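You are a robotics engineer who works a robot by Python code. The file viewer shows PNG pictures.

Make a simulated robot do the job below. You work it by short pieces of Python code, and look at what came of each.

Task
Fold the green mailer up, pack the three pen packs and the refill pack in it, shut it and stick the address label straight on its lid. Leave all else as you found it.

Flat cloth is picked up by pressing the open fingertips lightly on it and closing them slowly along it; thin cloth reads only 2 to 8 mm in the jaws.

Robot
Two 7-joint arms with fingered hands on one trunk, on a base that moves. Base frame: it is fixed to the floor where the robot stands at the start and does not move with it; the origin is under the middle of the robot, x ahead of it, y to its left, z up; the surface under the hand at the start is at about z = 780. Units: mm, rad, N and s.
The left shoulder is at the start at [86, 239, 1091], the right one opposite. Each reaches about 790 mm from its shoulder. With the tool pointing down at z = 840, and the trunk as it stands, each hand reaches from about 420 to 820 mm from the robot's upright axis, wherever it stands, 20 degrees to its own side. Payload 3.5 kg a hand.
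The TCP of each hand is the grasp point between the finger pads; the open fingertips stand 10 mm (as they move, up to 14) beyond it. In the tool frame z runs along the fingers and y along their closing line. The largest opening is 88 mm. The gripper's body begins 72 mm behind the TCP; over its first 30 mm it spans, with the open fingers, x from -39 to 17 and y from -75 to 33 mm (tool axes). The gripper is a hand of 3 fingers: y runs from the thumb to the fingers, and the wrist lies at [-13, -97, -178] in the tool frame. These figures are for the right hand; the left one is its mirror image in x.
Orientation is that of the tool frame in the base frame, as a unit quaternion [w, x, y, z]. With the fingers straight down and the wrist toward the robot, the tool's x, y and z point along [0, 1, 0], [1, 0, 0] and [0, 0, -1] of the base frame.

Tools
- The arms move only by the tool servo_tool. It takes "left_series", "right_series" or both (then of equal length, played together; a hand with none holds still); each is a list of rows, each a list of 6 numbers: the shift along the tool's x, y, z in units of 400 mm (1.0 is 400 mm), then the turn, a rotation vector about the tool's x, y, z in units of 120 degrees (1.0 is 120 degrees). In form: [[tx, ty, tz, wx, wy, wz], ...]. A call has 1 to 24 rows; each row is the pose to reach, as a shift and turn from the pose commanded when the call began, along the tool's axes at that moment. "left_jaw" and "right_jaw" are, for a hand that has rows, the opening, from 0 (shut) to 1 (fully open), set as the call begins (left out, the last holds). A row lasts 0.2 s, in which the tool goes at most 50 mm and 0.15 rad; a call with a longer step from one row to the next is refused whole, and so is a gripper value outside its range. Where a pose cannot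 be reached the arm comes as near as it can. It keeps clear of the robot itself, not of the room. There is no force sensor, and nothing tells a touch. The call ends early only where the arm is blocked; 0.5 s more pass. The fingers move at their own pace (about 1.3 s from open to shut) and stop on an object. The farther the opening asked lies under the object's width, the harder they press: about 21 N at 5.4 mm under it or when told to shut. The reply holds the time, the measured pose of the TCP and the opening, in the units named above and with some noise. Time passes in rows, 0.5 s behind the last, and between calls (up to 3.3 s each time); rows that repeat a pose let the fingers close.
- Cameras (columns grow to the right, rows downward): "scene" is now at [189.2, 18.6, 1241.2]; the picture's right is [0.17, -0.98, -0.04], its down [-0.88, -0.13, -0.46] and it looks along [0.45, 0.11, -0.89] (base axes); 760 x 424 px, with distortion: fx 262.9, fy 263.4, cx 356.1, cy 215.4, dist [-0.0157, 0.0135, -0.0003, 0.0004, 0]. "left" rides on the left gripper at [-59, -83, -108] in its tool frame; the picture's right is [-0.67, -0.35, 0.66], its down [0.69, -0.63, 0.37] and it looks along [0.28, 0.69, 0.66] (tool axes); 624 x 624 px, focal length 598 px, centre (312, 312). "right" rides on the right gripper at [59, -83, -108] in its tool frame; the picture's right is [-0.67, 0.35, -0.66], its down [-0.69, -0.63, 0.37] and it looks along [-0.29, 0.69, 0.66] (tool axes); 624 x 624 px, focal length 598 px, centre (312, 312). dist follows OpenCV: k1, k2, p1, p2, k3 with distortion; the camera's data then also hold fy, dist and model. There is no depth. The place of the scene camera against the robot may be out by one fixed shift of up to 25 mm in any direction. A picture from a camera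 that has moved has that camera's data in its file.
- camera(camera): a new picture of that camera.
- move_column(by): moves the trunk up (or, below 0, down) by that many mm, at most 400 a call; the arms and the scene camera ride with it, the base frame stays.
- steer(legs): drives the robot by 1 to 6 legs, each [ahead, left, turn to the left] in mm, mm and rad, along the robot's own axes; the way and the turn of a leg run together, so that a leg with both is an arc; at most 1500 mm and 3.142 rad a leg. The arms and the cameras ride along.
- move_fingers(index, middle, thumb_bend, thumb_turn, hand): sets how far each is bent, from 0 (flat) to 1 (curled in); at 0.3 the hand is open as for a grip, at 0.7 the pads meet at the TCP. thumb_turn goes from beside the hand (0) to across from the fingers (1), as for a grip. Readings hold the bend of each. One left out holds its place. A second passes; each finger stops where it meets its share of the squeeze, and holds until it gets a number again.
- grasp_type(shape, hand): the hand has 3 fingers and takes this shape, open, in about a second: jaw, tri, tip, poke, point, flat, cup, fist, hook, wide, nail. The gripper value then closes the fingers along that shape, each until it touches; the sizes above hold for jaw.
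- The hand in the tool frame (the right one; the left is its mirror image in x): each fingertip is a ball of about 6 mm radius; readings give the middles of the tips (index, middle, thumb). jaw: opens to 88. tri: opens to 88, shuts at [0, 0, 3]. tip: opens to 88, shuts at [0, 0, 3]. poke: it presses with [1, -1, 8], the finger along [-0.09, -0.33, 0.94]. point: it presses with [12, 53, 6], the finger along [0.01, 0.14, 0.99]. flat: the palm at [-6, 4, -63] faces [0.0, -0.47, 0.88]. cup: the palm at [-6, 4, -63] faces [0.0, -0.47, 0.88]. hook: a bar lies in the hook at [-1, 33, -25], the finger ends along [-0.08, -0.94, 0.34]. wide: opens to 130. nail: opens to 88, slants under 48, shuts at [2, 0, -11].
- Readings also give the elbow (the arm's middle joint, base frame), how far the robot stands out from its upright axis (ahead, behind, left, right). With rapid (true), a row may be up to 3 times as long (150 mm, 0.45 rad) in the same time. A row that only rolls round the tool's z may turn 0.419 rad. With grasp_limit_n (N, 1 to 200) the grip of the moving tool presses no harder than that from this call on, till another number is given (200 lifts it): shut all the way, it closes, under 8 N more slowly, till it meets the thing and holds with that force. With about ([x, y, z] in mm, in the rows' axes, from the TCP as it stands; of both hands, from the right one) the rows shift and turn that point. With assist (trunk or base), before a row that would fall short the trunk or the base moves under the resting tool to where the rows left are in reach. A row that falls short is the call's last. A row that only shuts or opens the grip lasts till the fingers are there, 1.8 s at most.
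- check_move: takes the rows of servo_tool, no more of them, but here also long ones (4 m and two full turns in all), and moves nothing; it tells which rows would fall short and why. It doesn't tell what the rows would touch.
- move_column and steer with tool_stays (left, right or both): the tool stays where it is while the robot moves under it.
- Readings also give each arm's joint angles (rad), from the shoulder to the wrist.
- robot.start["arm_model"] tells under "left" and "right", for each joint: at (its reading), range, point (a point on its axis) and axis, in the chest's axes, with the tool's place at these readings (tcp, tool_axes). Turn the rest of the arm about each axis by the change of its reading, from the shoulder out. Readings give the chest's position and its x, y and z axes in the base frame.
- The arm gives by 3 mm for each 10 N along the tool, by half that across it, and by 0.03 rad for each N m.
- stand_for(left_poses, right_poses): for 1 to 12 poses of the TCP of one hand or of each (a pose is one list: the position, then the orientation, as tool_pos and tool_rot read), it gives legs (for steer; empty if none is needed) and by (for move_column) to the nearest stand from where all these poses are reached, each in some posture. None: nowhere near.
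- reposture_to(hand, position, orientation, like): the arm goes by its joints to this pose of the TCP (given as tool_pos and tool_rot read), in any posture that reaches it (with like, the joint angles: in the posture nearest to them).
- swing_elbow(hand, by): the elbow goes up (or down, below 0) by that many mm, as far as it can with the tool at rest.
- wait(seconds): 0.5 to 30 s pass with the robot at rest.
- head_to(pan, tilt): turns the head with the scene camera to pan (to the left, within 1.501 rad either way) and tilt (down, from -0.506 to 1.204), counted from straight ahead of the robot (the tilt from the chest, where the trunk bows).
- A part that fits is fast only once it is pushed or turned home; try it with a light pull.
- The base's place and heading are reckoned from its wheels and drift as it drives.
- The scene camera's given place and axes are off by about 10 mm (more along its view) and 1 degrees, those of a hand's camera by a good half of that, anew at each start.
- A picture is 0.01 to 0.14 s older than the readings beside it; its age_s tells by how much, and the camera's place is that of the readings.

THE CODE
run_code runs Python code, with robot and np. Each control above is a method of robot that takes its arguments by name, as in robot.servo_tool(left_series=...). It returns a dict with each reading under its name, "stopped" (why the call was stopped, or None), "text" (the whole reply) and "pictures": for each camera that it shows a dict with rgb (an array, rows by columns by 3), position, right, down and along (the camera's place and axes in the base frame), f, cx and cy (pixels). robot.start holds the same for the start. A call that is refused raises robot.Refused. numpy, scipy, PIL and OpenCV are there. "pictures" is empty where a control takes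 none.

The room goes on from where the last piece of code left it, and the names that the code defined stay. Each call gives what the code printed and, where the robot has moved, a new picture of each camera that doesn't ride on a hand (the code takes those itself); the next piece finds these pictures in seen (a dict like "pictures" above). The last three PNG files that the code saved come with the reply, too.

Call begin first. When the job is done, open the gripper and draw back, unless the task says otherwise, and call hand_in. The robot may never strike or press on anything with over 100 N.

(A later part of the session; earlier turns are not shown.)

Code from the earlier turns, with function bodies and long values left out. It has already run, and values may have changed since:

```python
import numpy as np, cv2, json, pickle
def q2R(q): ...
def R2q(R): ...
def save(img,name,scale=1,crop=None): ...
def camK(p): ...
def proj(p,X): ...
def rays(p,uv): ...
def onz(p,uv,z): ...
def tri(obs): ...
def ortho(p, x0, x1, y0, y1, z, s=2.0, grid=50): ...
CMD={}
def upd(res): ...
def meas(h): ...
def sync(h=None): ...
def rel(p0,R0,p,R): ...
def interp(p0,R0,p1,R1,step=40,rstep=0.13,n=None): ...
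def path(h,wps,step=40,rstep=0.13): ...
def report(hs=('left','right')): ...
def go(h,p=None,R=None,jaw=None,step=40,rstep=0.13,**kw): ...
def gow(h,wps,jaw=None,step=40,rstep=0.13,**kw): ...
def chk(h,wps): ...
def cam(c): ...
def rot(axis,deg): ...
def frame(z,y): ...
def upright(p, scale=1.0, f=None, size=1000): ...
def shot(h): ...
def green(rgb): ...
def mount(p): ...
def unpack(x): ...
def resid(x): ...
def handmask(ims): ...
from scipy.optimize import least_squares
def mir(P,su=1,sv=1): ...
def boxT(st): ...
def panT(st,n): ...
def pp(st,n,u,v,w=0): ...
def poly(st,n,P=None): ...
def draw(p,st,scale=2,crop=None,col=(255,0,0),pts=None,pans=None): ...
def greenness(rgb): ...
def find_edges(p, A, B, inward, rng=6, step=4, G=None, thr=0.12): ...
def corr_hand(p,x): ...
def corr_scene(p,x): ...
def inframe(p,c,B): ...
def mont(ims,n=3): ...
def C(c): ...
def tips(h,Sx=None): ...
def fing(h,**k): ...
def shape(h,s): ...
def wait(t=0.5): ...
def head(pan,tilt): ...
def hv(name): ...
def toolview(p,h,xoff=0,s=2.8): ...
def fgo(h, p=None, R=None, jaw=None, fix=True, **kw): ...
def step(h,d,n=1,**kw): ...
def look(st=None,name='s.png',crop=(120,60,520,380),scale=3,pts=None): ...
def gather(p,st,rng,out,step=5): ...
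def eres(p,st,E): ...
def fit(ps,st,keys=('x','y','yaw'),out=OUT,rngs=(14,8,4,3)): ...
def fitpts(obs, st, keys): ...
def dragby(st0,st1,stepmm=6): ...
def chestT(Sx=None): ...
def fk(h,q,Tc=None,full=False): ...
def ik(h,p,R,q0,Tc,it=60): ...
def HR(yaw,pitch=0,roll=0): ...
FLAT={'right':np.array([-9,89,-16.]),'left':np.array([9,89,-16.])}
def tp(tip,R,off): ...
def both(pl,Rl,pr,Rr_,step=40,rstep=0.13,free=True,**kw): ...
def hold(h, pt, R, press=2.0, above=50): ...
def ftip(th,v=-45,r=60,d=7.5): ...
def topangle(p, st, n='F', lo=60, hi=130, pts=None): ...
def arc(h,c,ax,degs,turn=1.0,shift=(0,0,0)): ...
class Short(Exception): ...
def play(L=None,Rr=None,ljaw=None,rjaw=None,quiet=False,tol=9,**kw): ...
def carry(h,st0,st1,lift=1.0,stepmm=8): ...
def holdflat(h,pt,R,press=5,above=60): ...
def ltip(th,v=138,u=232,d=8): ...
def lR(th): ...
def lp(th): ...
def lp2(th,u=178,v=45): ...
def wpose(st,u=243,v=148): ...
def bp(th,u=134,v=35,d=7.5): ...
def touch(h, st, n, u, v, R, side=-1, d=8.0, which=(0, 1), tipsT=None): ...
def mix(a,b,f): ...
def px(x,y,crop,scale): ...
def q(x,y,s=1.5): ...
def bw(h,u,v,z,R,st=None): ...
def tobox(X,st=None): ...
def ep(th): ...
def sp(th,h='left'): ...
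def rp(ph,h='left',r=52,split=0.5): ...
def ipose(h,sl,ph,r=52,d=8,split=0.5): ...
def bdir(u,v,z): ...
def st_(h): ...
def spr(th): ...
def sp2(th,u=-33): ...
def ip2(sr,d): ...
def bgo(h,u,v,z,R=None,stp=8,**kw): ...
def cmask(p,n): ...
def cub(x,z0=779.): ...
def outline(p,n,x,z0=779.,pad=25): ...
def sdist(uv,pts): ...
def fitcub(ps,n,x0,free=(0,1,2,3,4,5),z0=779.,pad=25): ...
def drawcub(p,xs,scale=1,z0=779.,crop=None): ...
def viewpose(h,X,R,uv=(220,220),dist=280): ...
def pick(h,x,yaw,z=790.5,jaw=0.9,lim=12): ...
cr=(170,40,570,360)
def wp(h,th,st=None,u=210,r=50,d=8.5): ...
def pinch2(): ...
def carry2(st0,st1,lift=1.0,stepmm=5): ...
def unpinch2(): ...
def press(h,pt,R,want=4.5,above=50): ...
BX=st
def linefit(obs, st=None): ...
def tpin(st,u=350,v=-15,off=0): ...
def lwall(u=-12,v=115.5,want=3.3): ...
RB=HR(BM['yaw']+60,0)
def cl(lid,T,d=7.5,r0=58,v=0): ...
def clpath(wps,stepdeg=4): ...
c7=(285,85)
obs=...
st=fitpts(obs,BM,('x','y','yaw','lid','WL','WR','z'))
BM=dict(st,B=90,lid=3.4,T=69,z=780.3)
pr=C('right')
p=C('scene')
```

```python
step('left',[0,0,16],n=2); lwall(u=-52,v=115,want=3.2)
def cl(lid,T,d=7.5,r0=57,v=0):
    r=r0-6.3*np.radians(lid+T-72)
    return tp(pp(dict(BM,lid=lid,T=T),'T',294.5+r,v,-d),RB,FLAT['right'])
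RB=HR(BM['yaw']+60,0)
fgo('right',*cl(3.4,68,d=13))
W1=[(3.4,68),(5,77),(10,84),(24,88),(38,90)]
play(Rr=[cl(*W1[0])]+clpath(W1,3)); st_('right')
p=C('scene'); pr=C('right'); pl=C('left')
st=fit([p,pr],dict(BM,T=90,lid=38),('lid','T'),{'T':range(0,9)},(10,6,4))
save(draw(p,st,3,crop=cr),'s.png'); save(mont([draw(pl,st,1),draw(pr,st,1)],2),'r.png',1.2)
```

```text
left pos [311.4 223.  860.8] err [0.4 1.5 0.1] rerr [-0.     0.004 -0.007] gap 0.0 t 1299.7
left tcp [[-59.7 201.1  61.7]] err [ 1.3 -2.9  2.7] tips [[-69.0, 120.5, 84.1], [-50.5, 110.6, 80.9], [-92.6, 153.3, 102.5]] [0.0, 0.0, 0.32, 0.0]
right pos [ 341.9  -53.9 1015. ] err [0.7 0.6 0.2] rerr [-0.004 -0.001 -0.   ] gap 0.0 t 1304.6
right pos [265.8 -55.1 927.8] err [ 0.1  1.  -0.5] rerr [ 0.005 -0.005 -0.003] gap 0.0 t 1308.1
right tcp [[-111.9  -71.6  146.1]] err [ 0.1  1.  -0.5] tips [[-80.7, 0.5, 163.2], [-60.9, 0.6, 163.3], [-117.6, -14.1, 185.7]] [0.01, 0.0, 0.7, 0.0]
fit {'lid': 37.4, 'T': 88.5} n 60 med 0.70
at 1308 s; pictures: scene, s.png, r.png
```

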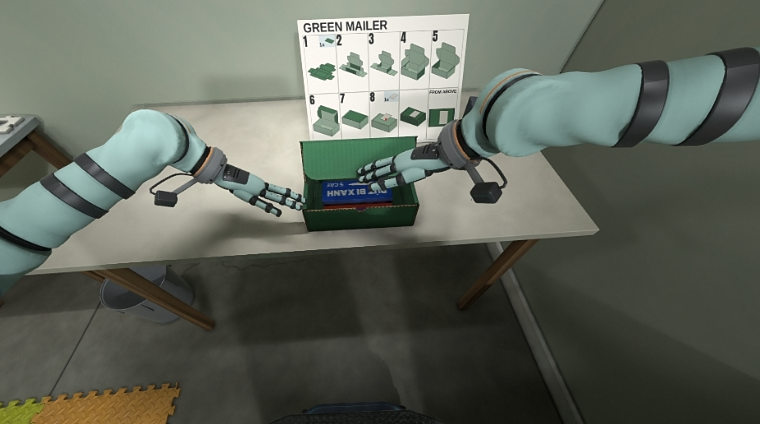

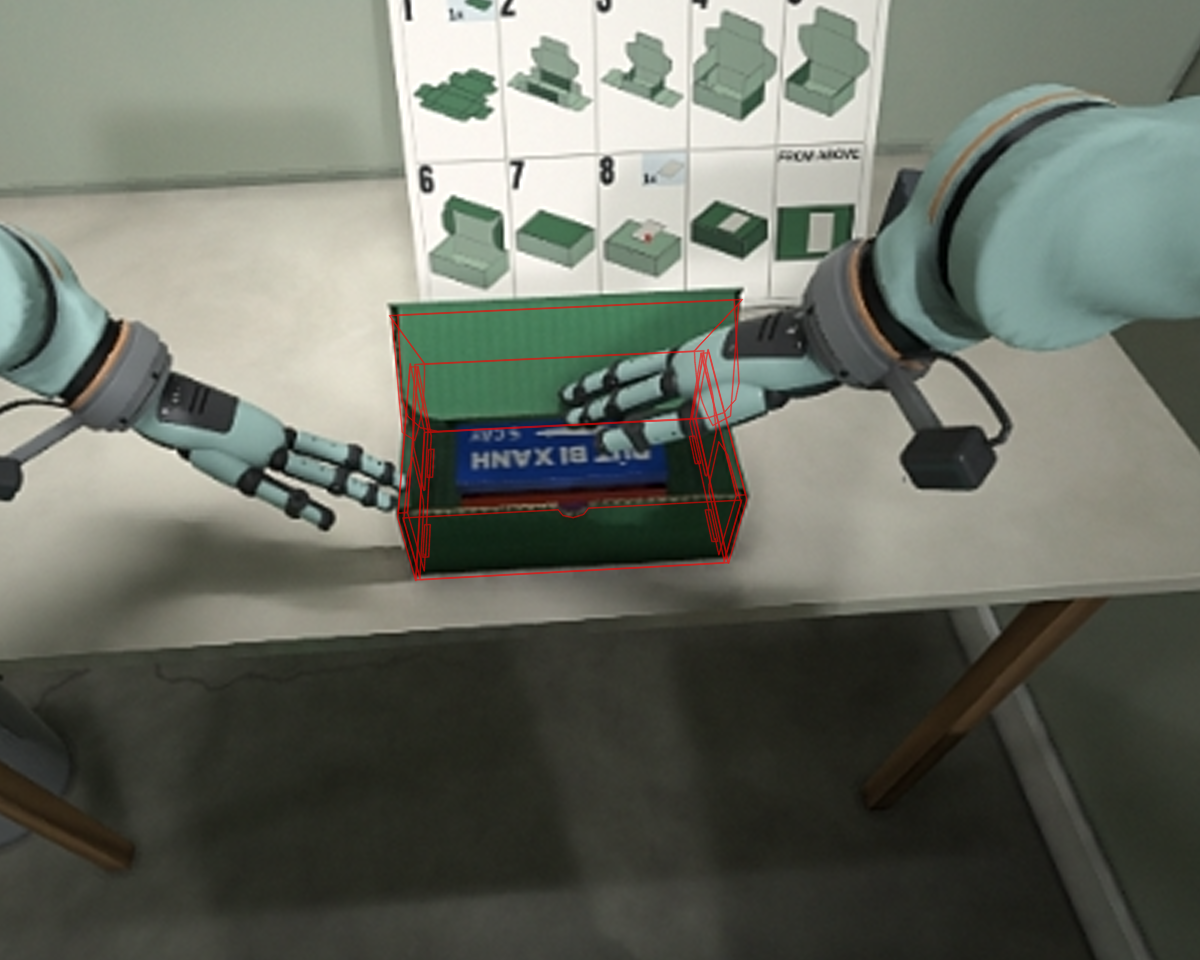

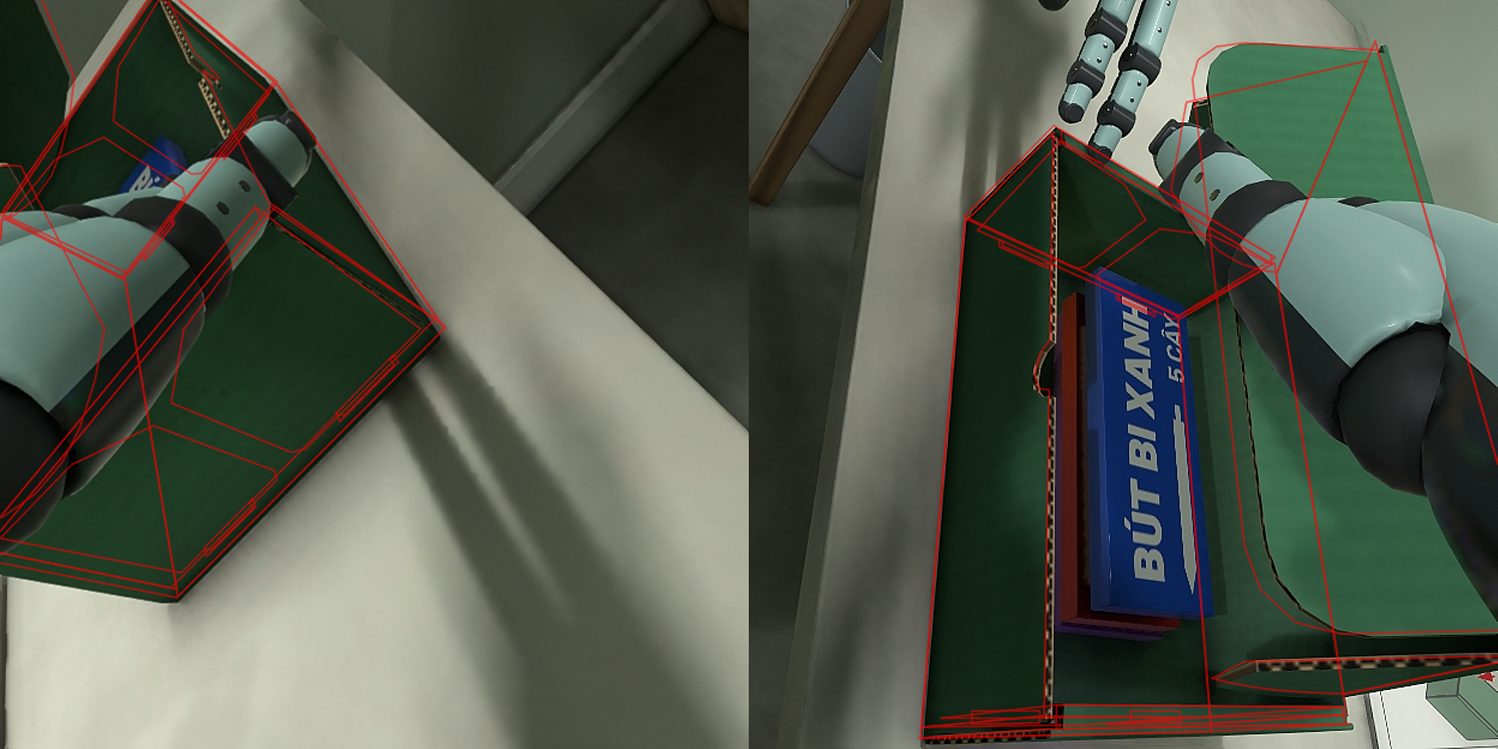

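```python
def ptfit(st,pts,lines,keys):
    # pts: (pic,panel,u,v,px); lines: (pic,panel,(u,v),(u,v),[px...])
    x0=np.array([st[k] for k in keys],float)
    def f(x):
        s={**st,**dict(zip(keys,x))}; r=[proj(pi,pp(s,n,u,v))[0]-np.array(uv) for pi,n,u,v,uv in pts]
        for pi,n,a,b,uvs in lines:
            A,B=proj(pi,[pp(s,n,*a),pp(s,n,*b)]); nn=np.array([A[1]-B[1],B[0]-A[0]]); nn/=np.linalg.norm(nn); r.append((np.array(uvs)-A)@nn)
        return np.concatenate(r+[(x-x0)/100])
    s=least_squares(f,x0,loss='soft_l1'); st={**st,**dict(zip(keys,map(float,s.x)))}; print({k:round(st[k],1) for k in keys},f(s.x)[:-len(keys)].round(1)); return st
def qr(x,y): return q(x-749,y,1.2)
st=ptfit(dict(BM,lid=35,T=92),[(p,'lid',294.5,104.6,px(390,307,cr,3)),(p,'lid',294.5,-104.6,px(741,292,cr,3)),(pr,'lid',294.5,104.6,qr(1383,47))],
  [(pr,'T',(364,70),(364,-70),[qr(1240,330),qr(1262,540)]),(pr,'F',(-149.5,100),(-149.5,-100),[qr(1055,200),qr(1050,650)])],('x','lid','T'))
Tt=np.linalg.inv(panT(st,'T')); print('finger on tuck',(Tt[:3,:3]@tips('right')[1]+Tt[:3,3]).round(1))
save(draw(pr,st,1.6),'r.png')
```

```text
{'x': 378.1, 'lid': 36.6, 'T': 85.6} [-0.3  0.8  0.   0.5  0.3 -2.8 -2.2  1.3  0.7  0.1]
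finger on tuck [351.6   0.7  -4.2]
at 1308 s; pictures: r.png
```

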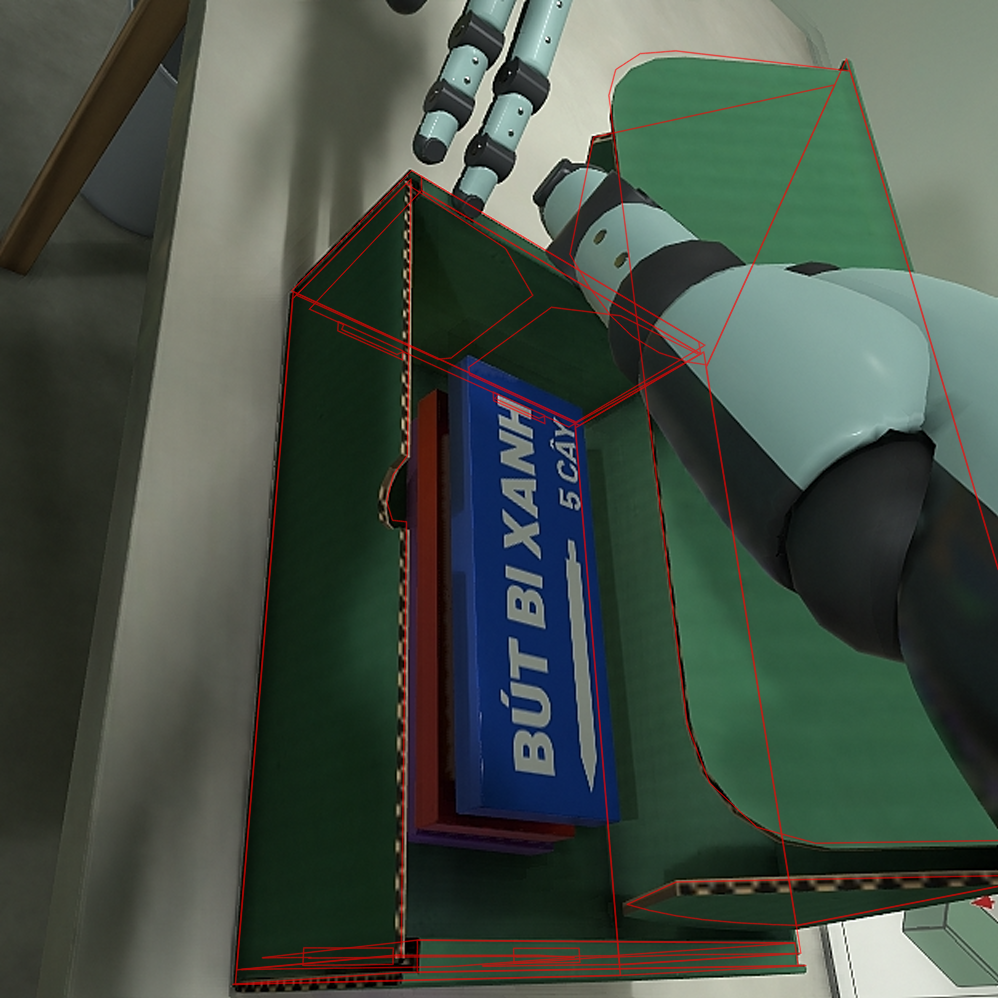

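```python
BM=dict(st); BX.update(x=st['x'])
step('left',[0,12,16],n=2); go('left',*bw('left',35,128,96,HR(BX['yaw']-90,0)),quiet=True); lwall(u=35,v=116,want=3.2)
def cl2(lid,T,d=4.6,r=56.5): return tp(pp(dict(BM,lid=lid,T=T),'T',294.5+r,0,-d),RB,FLAT['right'])
off=CMD['right'][0]-cl2(36.6,85.6,4.2,57.1)[0]; print('off',off)
def cl(lid,T): P_,R_=cl2(lid,T); return P_+off,R_
play(Rr=clpath([(36.6,85.6),(46,91),(53,96)],3)); st_('right')
p=C('scene'); pr=C('right'); pl=C('left'); st=dict(BM,lid=53,T=96)
save(draw(p,st,3,crop=cr),'s.png'); save(mont([draw(pl,st,1),draw(pr,st,1)],2),'r.png',1.2)
```

```text
left pos [400.9 223.3 861.4] err [ 1.1 -1.   0.7] rerr [ 0.002 -0.002 -0.001] gap 0.0 t 1311.5
left tcp [[ 27.4 204.1  62.6]] err [ 1.4 -0.8  3.6] tips [[17.9, 123.8, 85.6], [36.2, 115.3, 79.8], [-5.9, 156.7, 103.5]] [0.0, 0.0, 0.32, 0.0]
off [ 1.174  0.064 -0.668]
right pos [252.9 -56.1 880.7] err [-0.9  0.2  0.7] rerr [ 0.003 -0.005  0.004] gap 0.0 t 1317.2
right tcp [[-126.7  -72.3   99. ]] err [-0.9  0.2  0.7] tips [[-95.7, -0.1, 116.5], [-75.2, -0.5, 114.7], [-132.7, -14.8, 138.5]] [0.01, 0.01, 0.7, 0.0]
at 1317 s; pictures: scene, s.png, r.png
```

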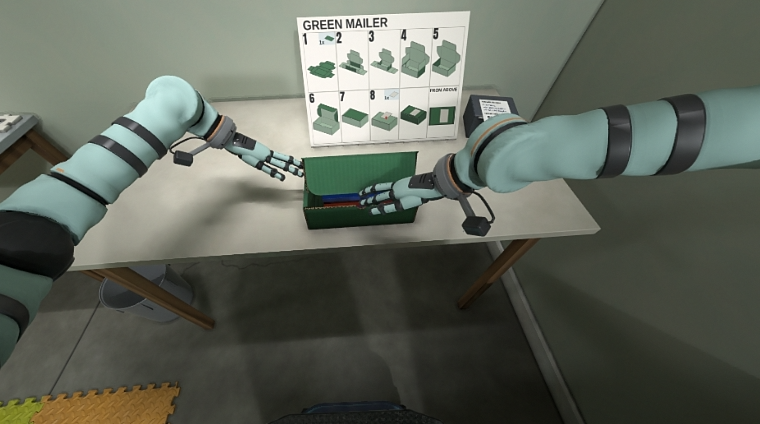

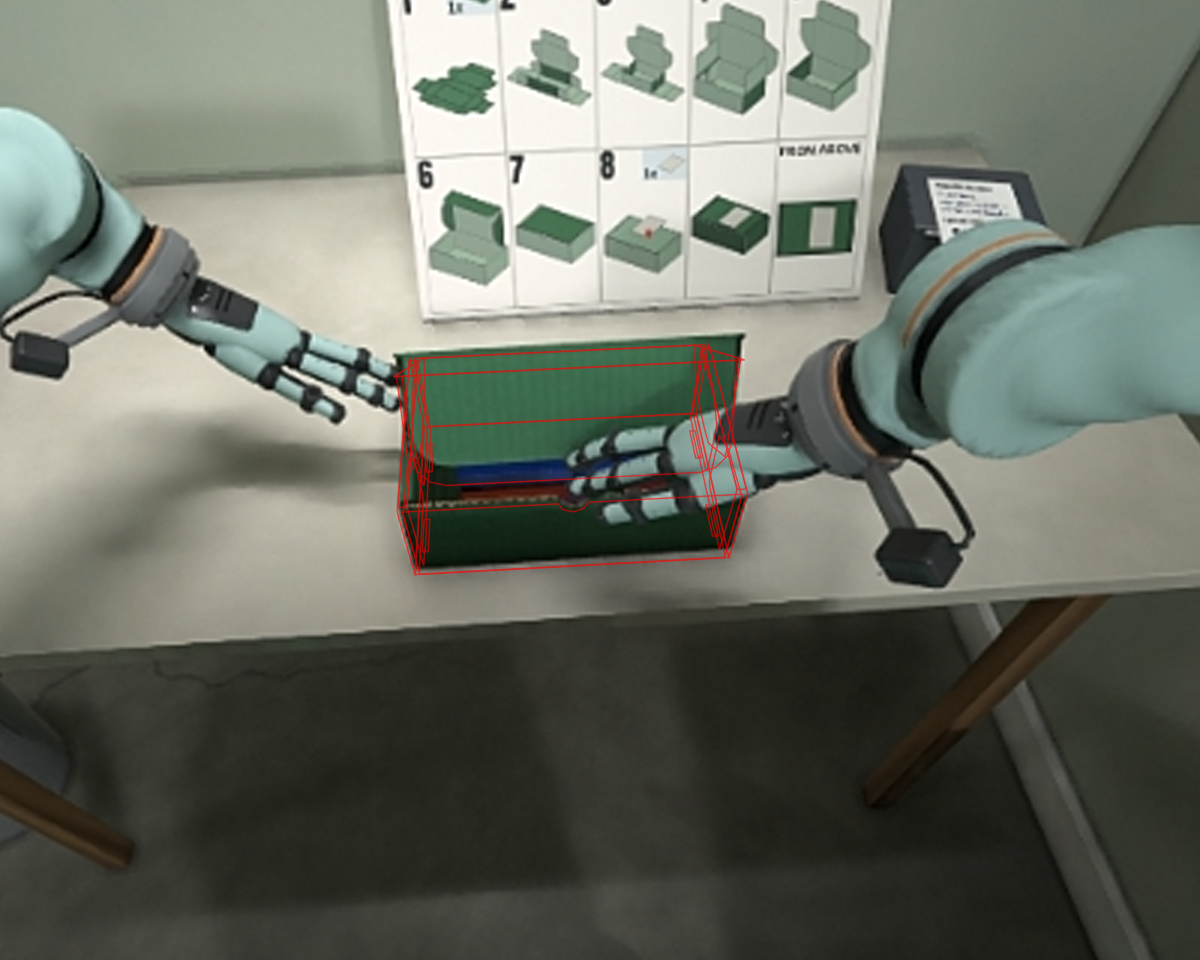

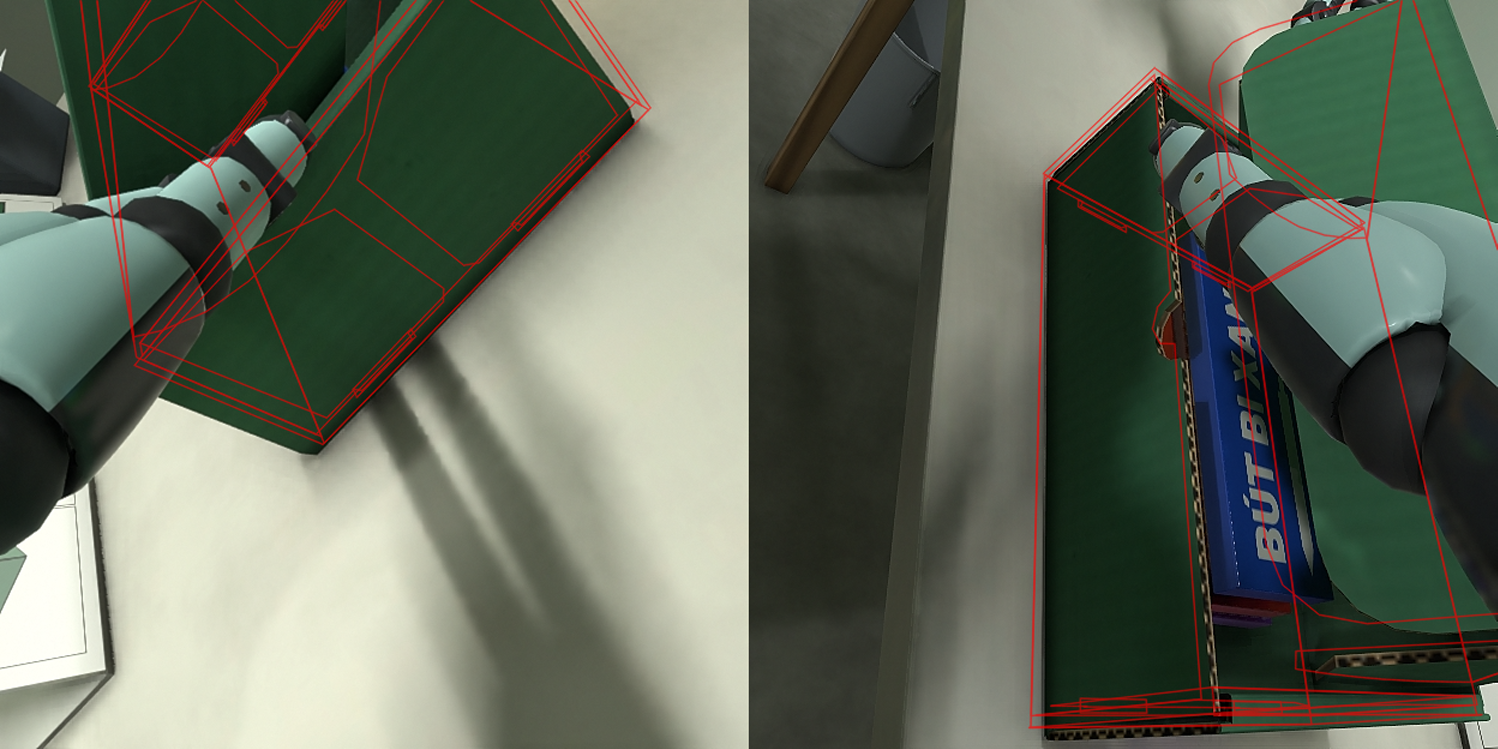

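```python
play(Rr=interp(*CMD['right'],CMD['right'][0]+np.array([-12,0,35]),RB,n=3)+interp(CMD['right'][0]+np.array([-12,0,35]),RB,CMD['right'][0]+np.array([-25,0,110]),RB,n=3),quiet=True)
go('right',CMD['right'][0]+np.array([40,-130,10]),HR(75,0),quiet=True); wait(1)
p=C('scene'); pr=C('right'); st_('left')
st=dict(BM,lid=28,T=72,x=BM['x']+3.5,y=BM['y']-1.5)
save(draw(p,st,5,crop=(270,100,450,250)),'s.png'); save(draw(pr,st,1.6),'r.png')
```

```text
left tcp [[ 27.6 202.7  61.8]] err [ 1.6 -2.2  2.8] tips [[18.2, 122.3, 84.6], [36.5, 113.7, 80.6], [-5.5, 155.2, 102.6]] [0.0, 0.0, 0.32, 0.0]
at 1322 s; pictures: scene, s.png, r.png
```

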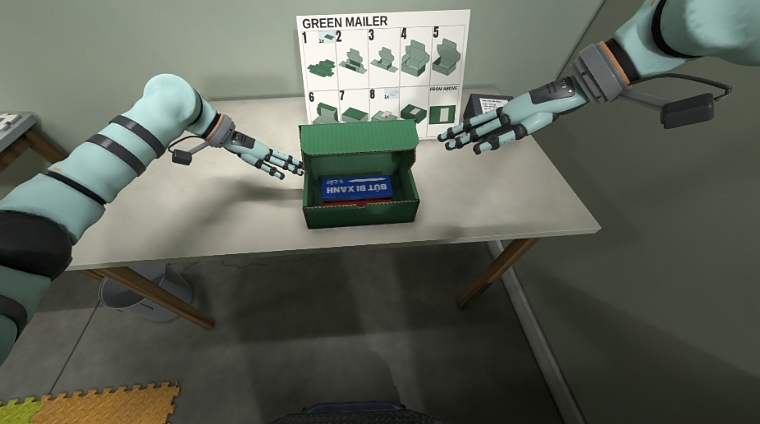

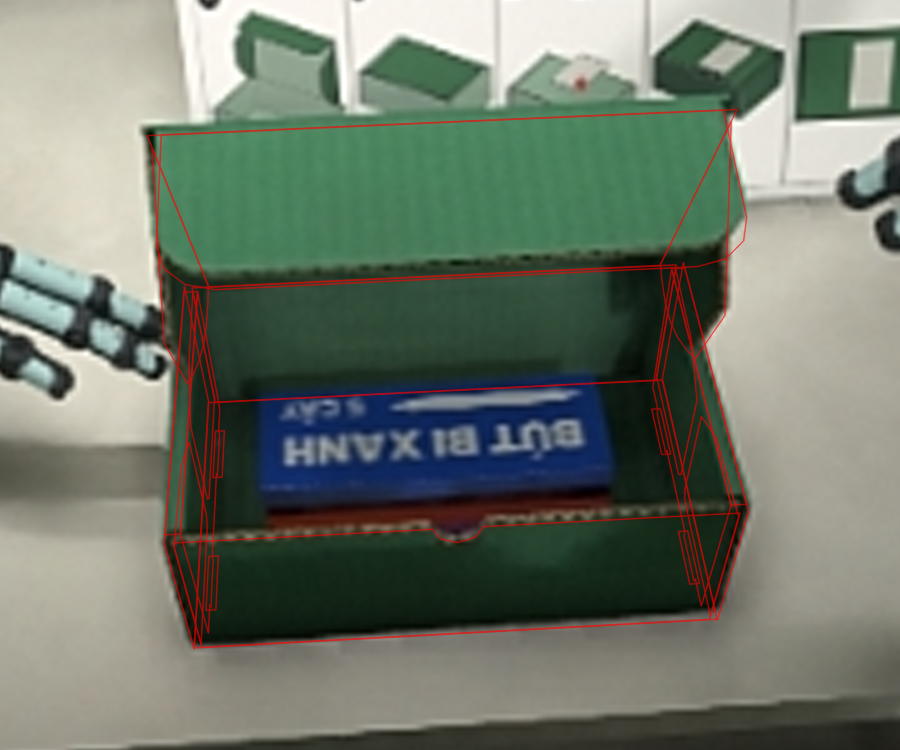

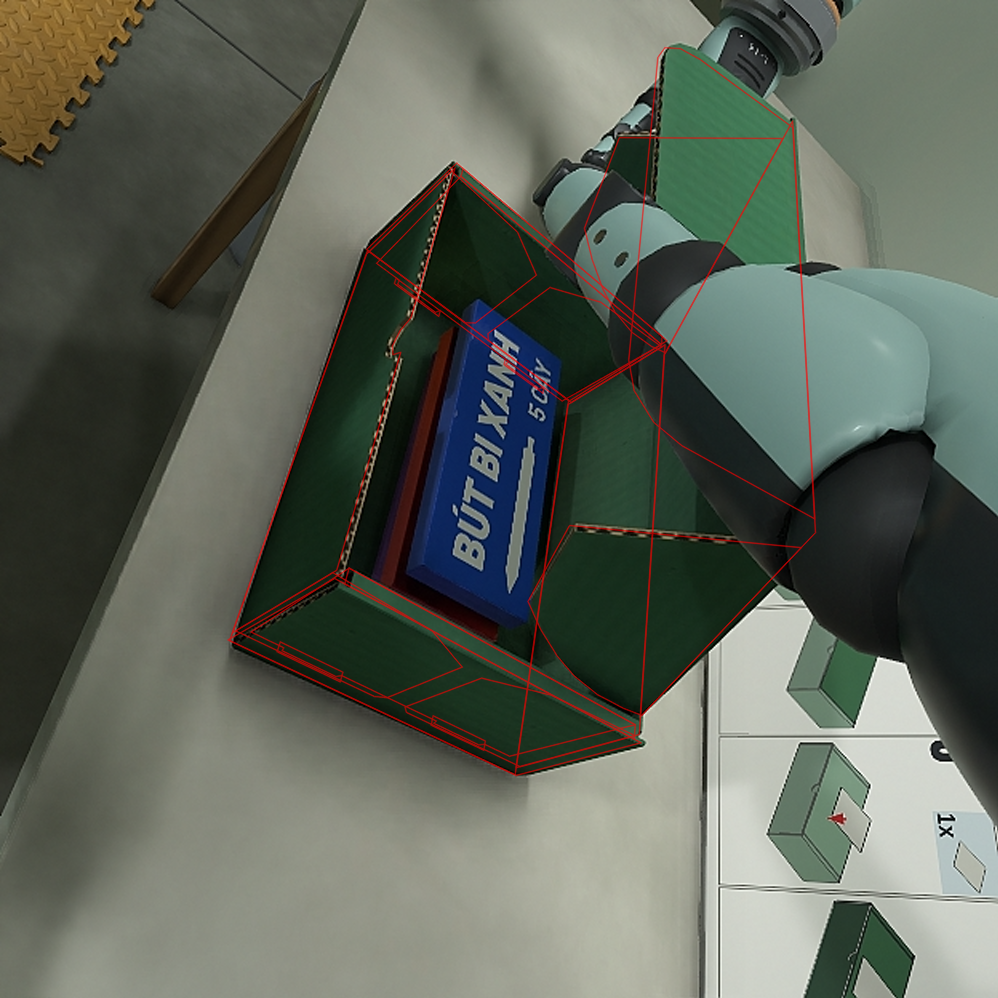

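```python
BM=dict(st,lid=28,T=70); BX.update(x=BM['x'],y=BM['y'])
RBar=HR(BM['yaw']+15,25)
def bar(lid,gap=0,v=-5,R=None):
    R=RBar if R is None else R
    f=R@np.array([0,0.78,0.626]); n=R@np.array([0,0.626,-0.78])
    return tp(pp(dict(BM,lid=lid),'lid',294.5,v)+25*f+(7+gap)*n,R,FLAT['right'])
gow('right',[(bar(28,50)[0]+np.array([0,-80,10]),HR(35,20)),bar(28,40)],quiet=True); fgo('right',*bar(28,12)); st_('right')
play(Rr=[bar(t) for t in np.arange(28,56,3.)]); 
p=C('scene'); pr=C('right'); st=dict(BM,lid=55)
save(draw(p,st,5,crop=(270,100,450,250)),'s.png'); save(mont([draw(C('left'),st,1),draw(pr,st,1)],2),'r.png',1.2)
```

```text
right pos [343.1   8.8 944.3] err [1.1 0.3 0.4] rerr [-0.004  0.001 -0.005] gap 0.0 t 1325.9
right tcp [[-38.6  -7.7 162.6]] err [1.1 0.3 0.4] tips [[21.1, 18.2, 210.4], [35.0, 2.8, 214.8], [-22.0, 31.7, 218.0]] [0.01, 0.0, 0.7, 0.0]
right pos [290.3   6.1 887.5] err [ 1.8 -0.6  0.2] rerr [ 0.002 -0.004 -0.002] gap 80.5 t 1328.3
at 1328 s; pictures: scene, s.png, r.png
```

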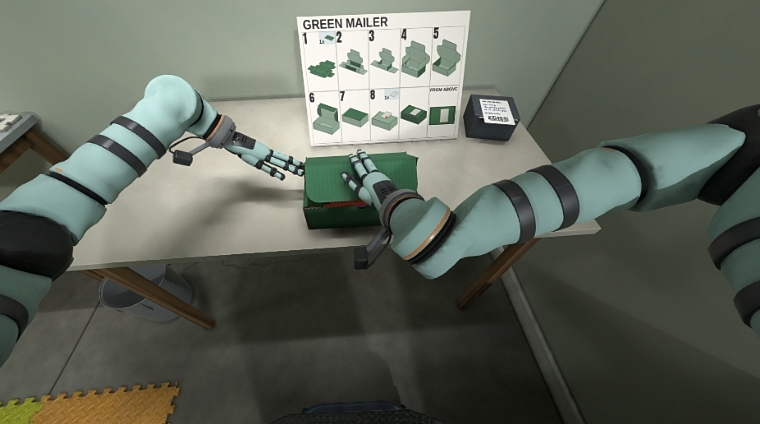

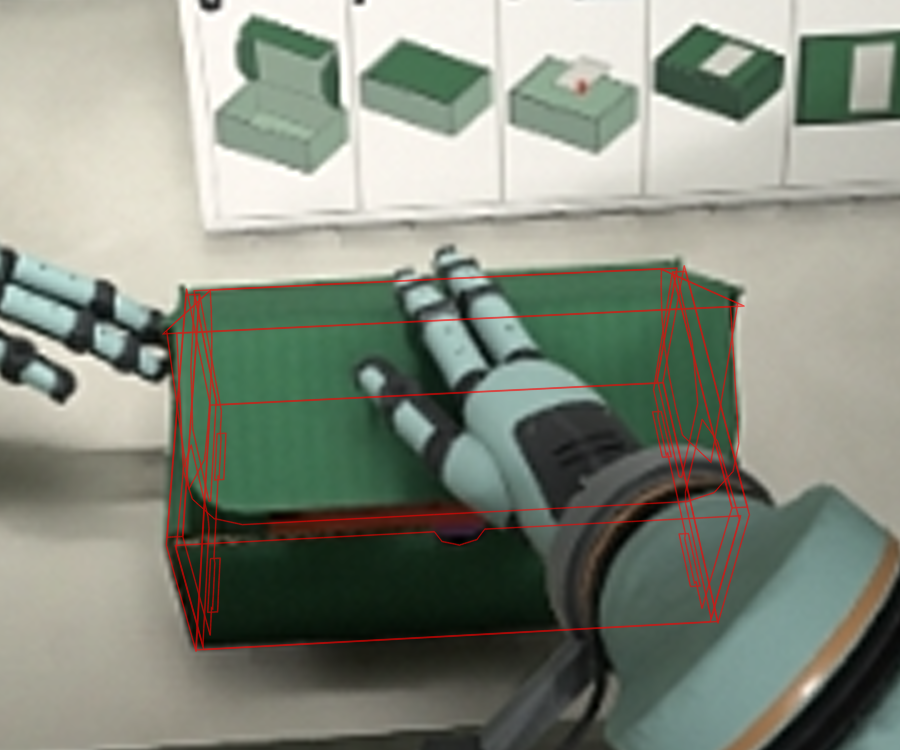

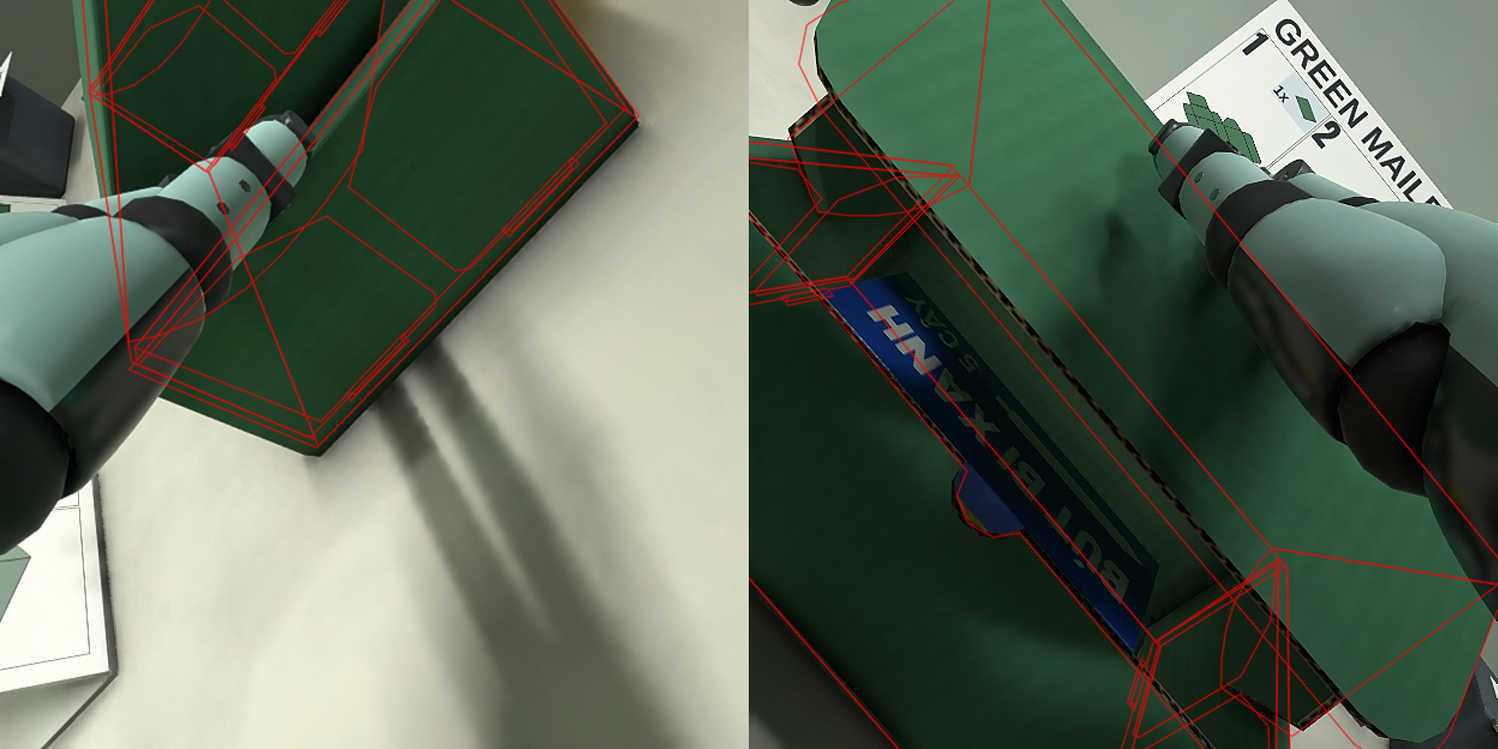

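```python
play(Rr=[bar(t) for t in np.arange(57,81.1,3.)]); 
p0=C('scene'); pr0=C('right'); wait(4.5)
play(Rr=[bar(t,g) for t,g in ((75,0),(68,2),(60,4),(52,8),(48,20),(48,40))],quiet=True)
go('right',*tp(pp(BX,'base',-70,-120,190),HR(65,0),FLAT['right']),quiet=True); wait(1)
p=C('scene'); pr=C('right'); st=dict(BM,lid=56)
save(mont([draw(p0,dict(BM,lid=79),4,crop=(270,100,450,250)),draw(p,st,4,crop=(270,100,450,250))],2),'s.png'); save(draw(pr,st,1.6),'r.png'); st_('left')
```

```text
right pos [265.    5.2 826.1] err [ 1.  -0.9 -0.7] rerr [ 0.001 -0.001  0.001] gap 0.0 t 1330.6
left tcp [[ 23.7 203.8  62.2]] err [ 1.2 -2.7  3.2] tips [[14.0, 123.4, 85.0], [32.3, 115.1, 80.5], [-9.6, 156.4, 103.0]] [0.0, 0.0, 0.32, 0.0]
at 1340 s; pictures: scene, s.png, r.png
```

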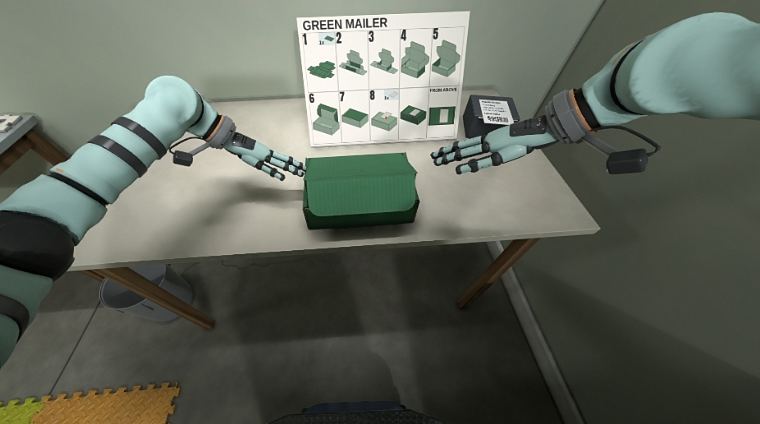

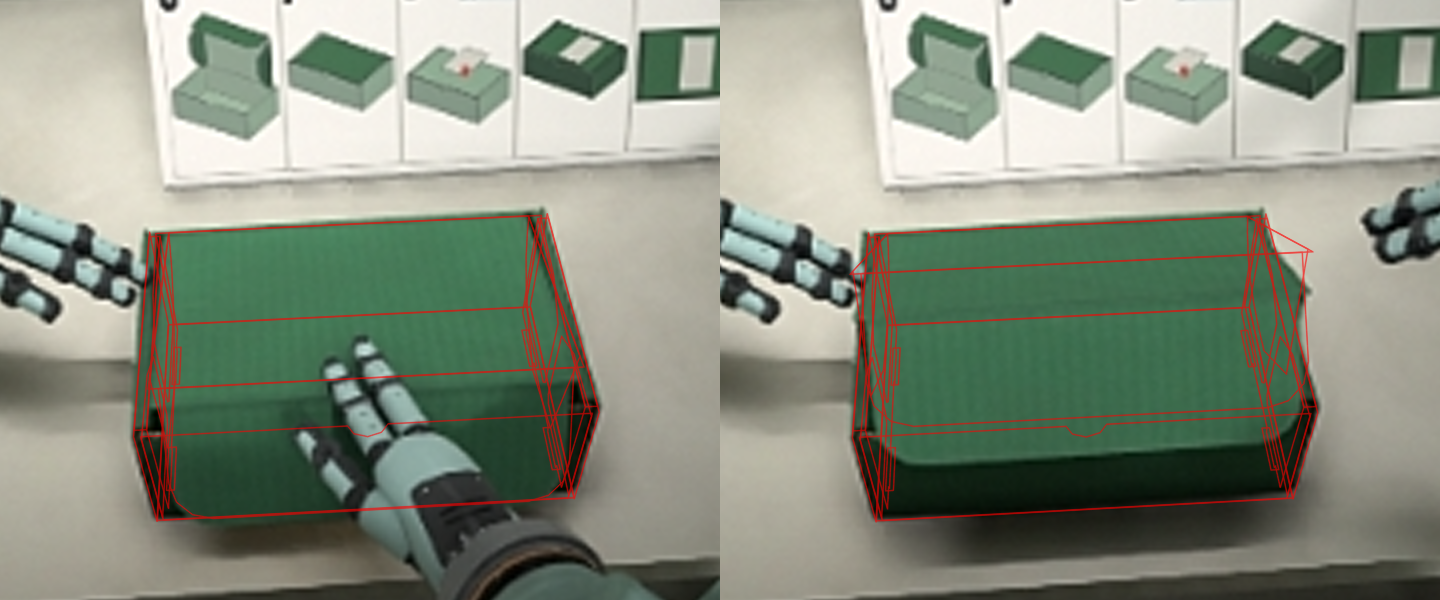

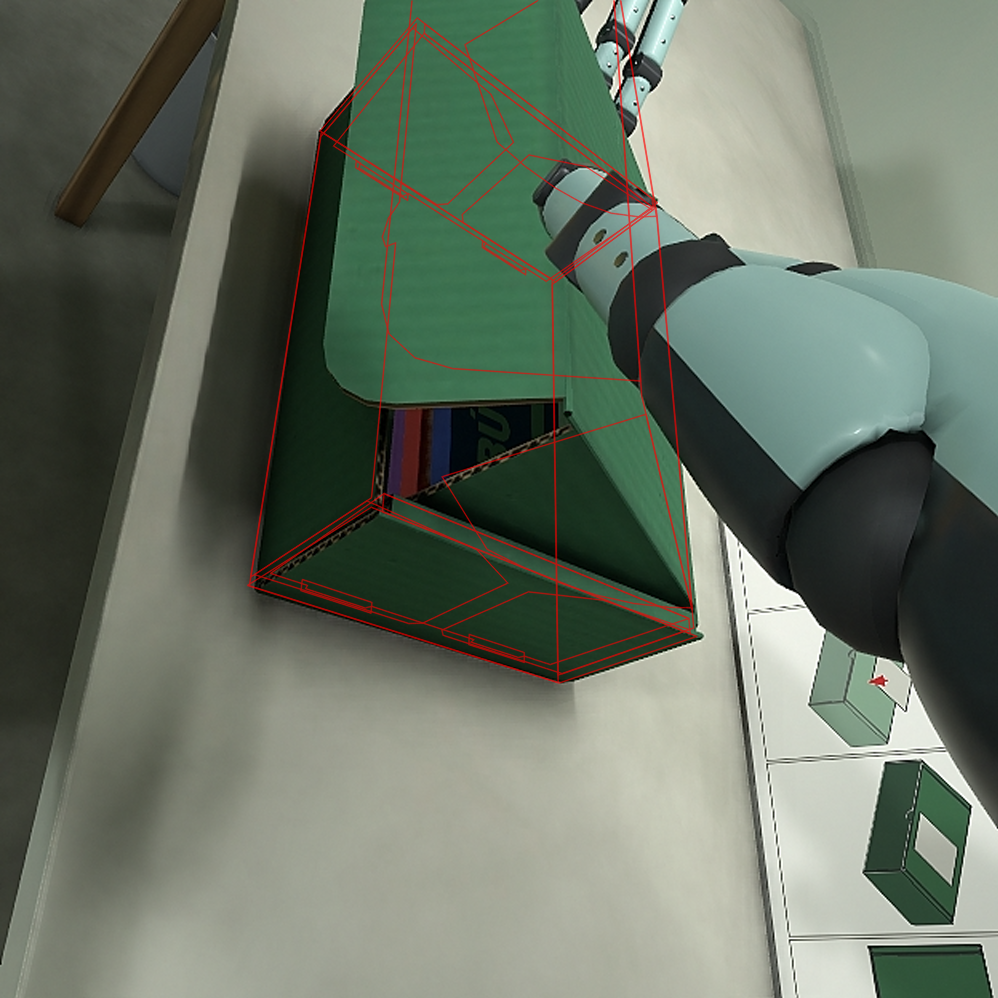

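```python
def q16(x,y): return q(x,y,1.6)
BM=ptfit(dict(BM,lid=64),[(pr,'lid',294.5,-104.6,q16(568,414)),(pr,'F',-149.5,-112.3,q16(378,499)),(pr,'SR',-75,-115.7,q16(257,585)),(pr,'SR',75,-115.7,q16(563,679)),(pr,'SR',75,-191.3,q16(700,633)),(pr,'SL',-75,115.7,q16(321,130))],
 [(pr,'T',(364,70),(364,-70),[q16(360,30),q16(328,330)])],('x','y','yaw','lid','T'))
BX.update(x=BM['x'],y=BM['y'],yaw=BM['yaw'])
RB=HR(BM['yaw']+55,10)
def cl(lid,T,d=4.6,r=43): return tp(pp(dict(BM,lid=lid,T=T),'T',294.5+r,0,-d),RB,FLAT['right'])
gow('right',[cl(BM['lid'],BM['T'],d=60)],quiet=True); fgo('right',*cl(BM['lid'],BM['T'],d=14)); st_('right')
p=C('scene'); pr=C('right'); save(draw(p,BM,5,crop=(270,100,450,250)),'s.png'); save(draw(pr,BM,1.6),'r.png')
```

```text
{'x': 383.2, 'y': 18.7, 'yaw': 1.9, 'lid': 64.7, 'T': 71.3} [-0.1 -0.8  1.   0.2 -1.2  0.7  0.4  0.1  0.6 -0.4 -0.5  0.1  1.6 -0.9]
right pos [232.3 -49.5 864.8] err [-0.1  1.1 -0.2] rerr [ 0.01   0.003 -0.004] gap 0.1 t 1342.7
right tcp [[-153.1  -63.2   83.1]] err [-0.1  1.1 -0.2] tips [[-117.1, 4.7, 117.7], [-96.4, 0.5, 115.3], [-157.7, -12.0, 130.6]] [0.0, 0.0, 0.7, 0.0]
at 1343 s; pictures: scene, s.png, r.png
```

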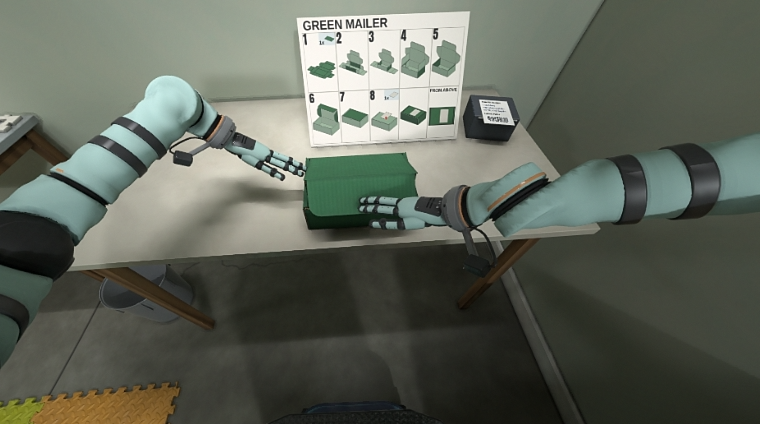

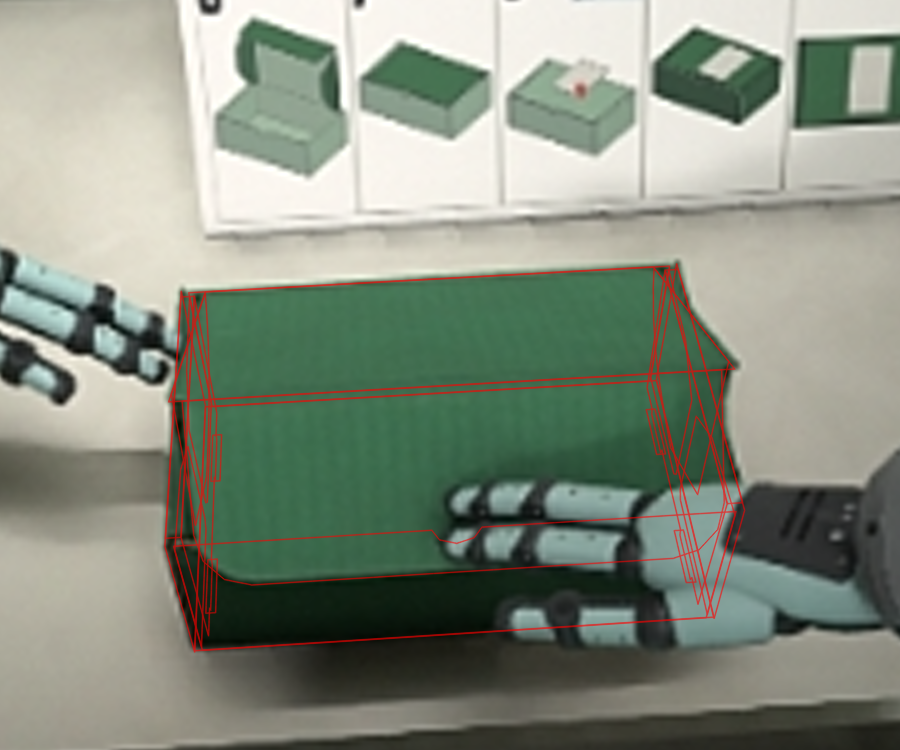

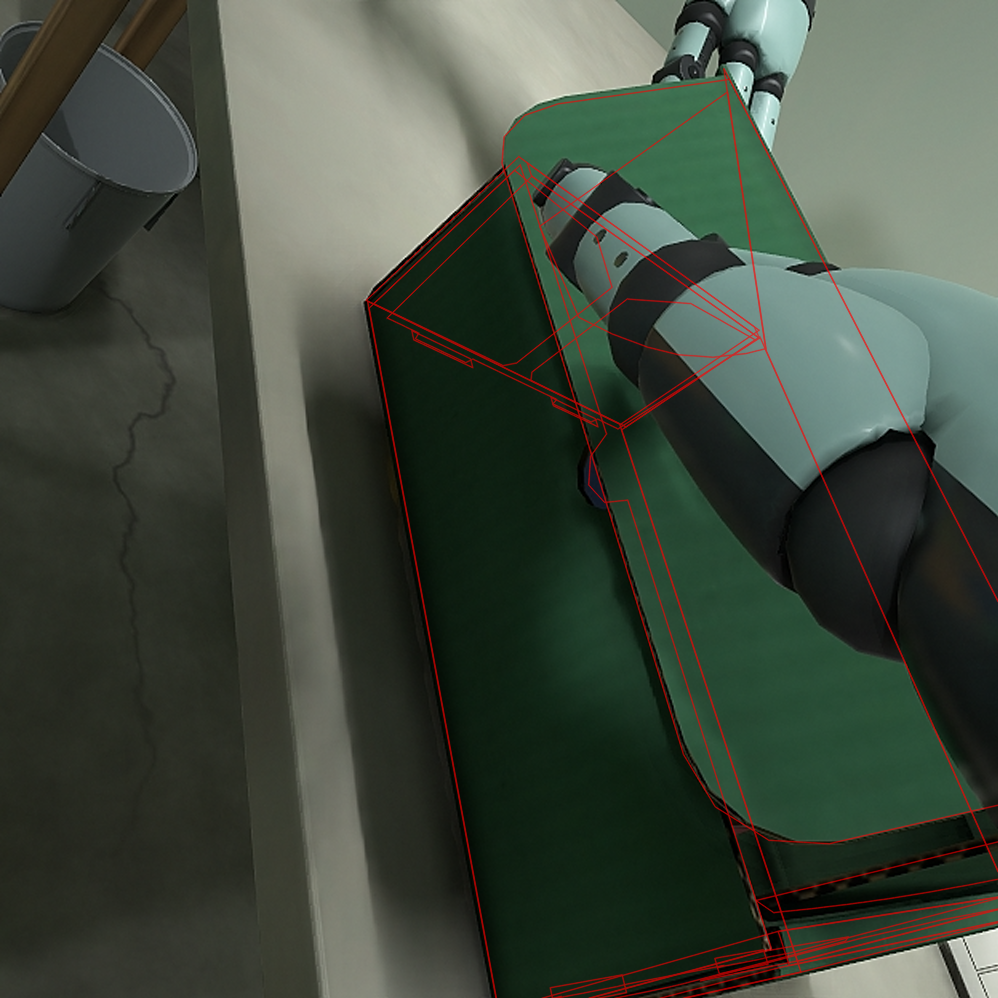

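```python
play(Rr=[cl(64.7,71.3,d=8)]+clpath([(64.7,71.3),(63.5,80),(59,88),(56,95)],2.5)); st_('right')
p=C('scene'); pr=C('right'); st=dict(BM,lid=56,T=95)
save(draw(p,st,5,crop=(270,100,450,250)),'s.png'); save(draw(pr,st,1.6),'r.png')
```

```text
right pos [256.5 -48.1 870.6] err [-1.9  1.7  0.7] rerr [ 0.011 -0.002 -0.   ] gap 0.1 t 1344.6
right tcp [[-128.8  -62.6   88.9]] err [-1.9  1.7  0.7] tips [[-93.3, 5.4, 123.7], [-73.2, 1.4, 122.1], [-133.8, -11.4, 136.4]] [0.0, 0.0, 0.7, 0.0]
at 1345 s; pictures: scene, s.png, r.png
```

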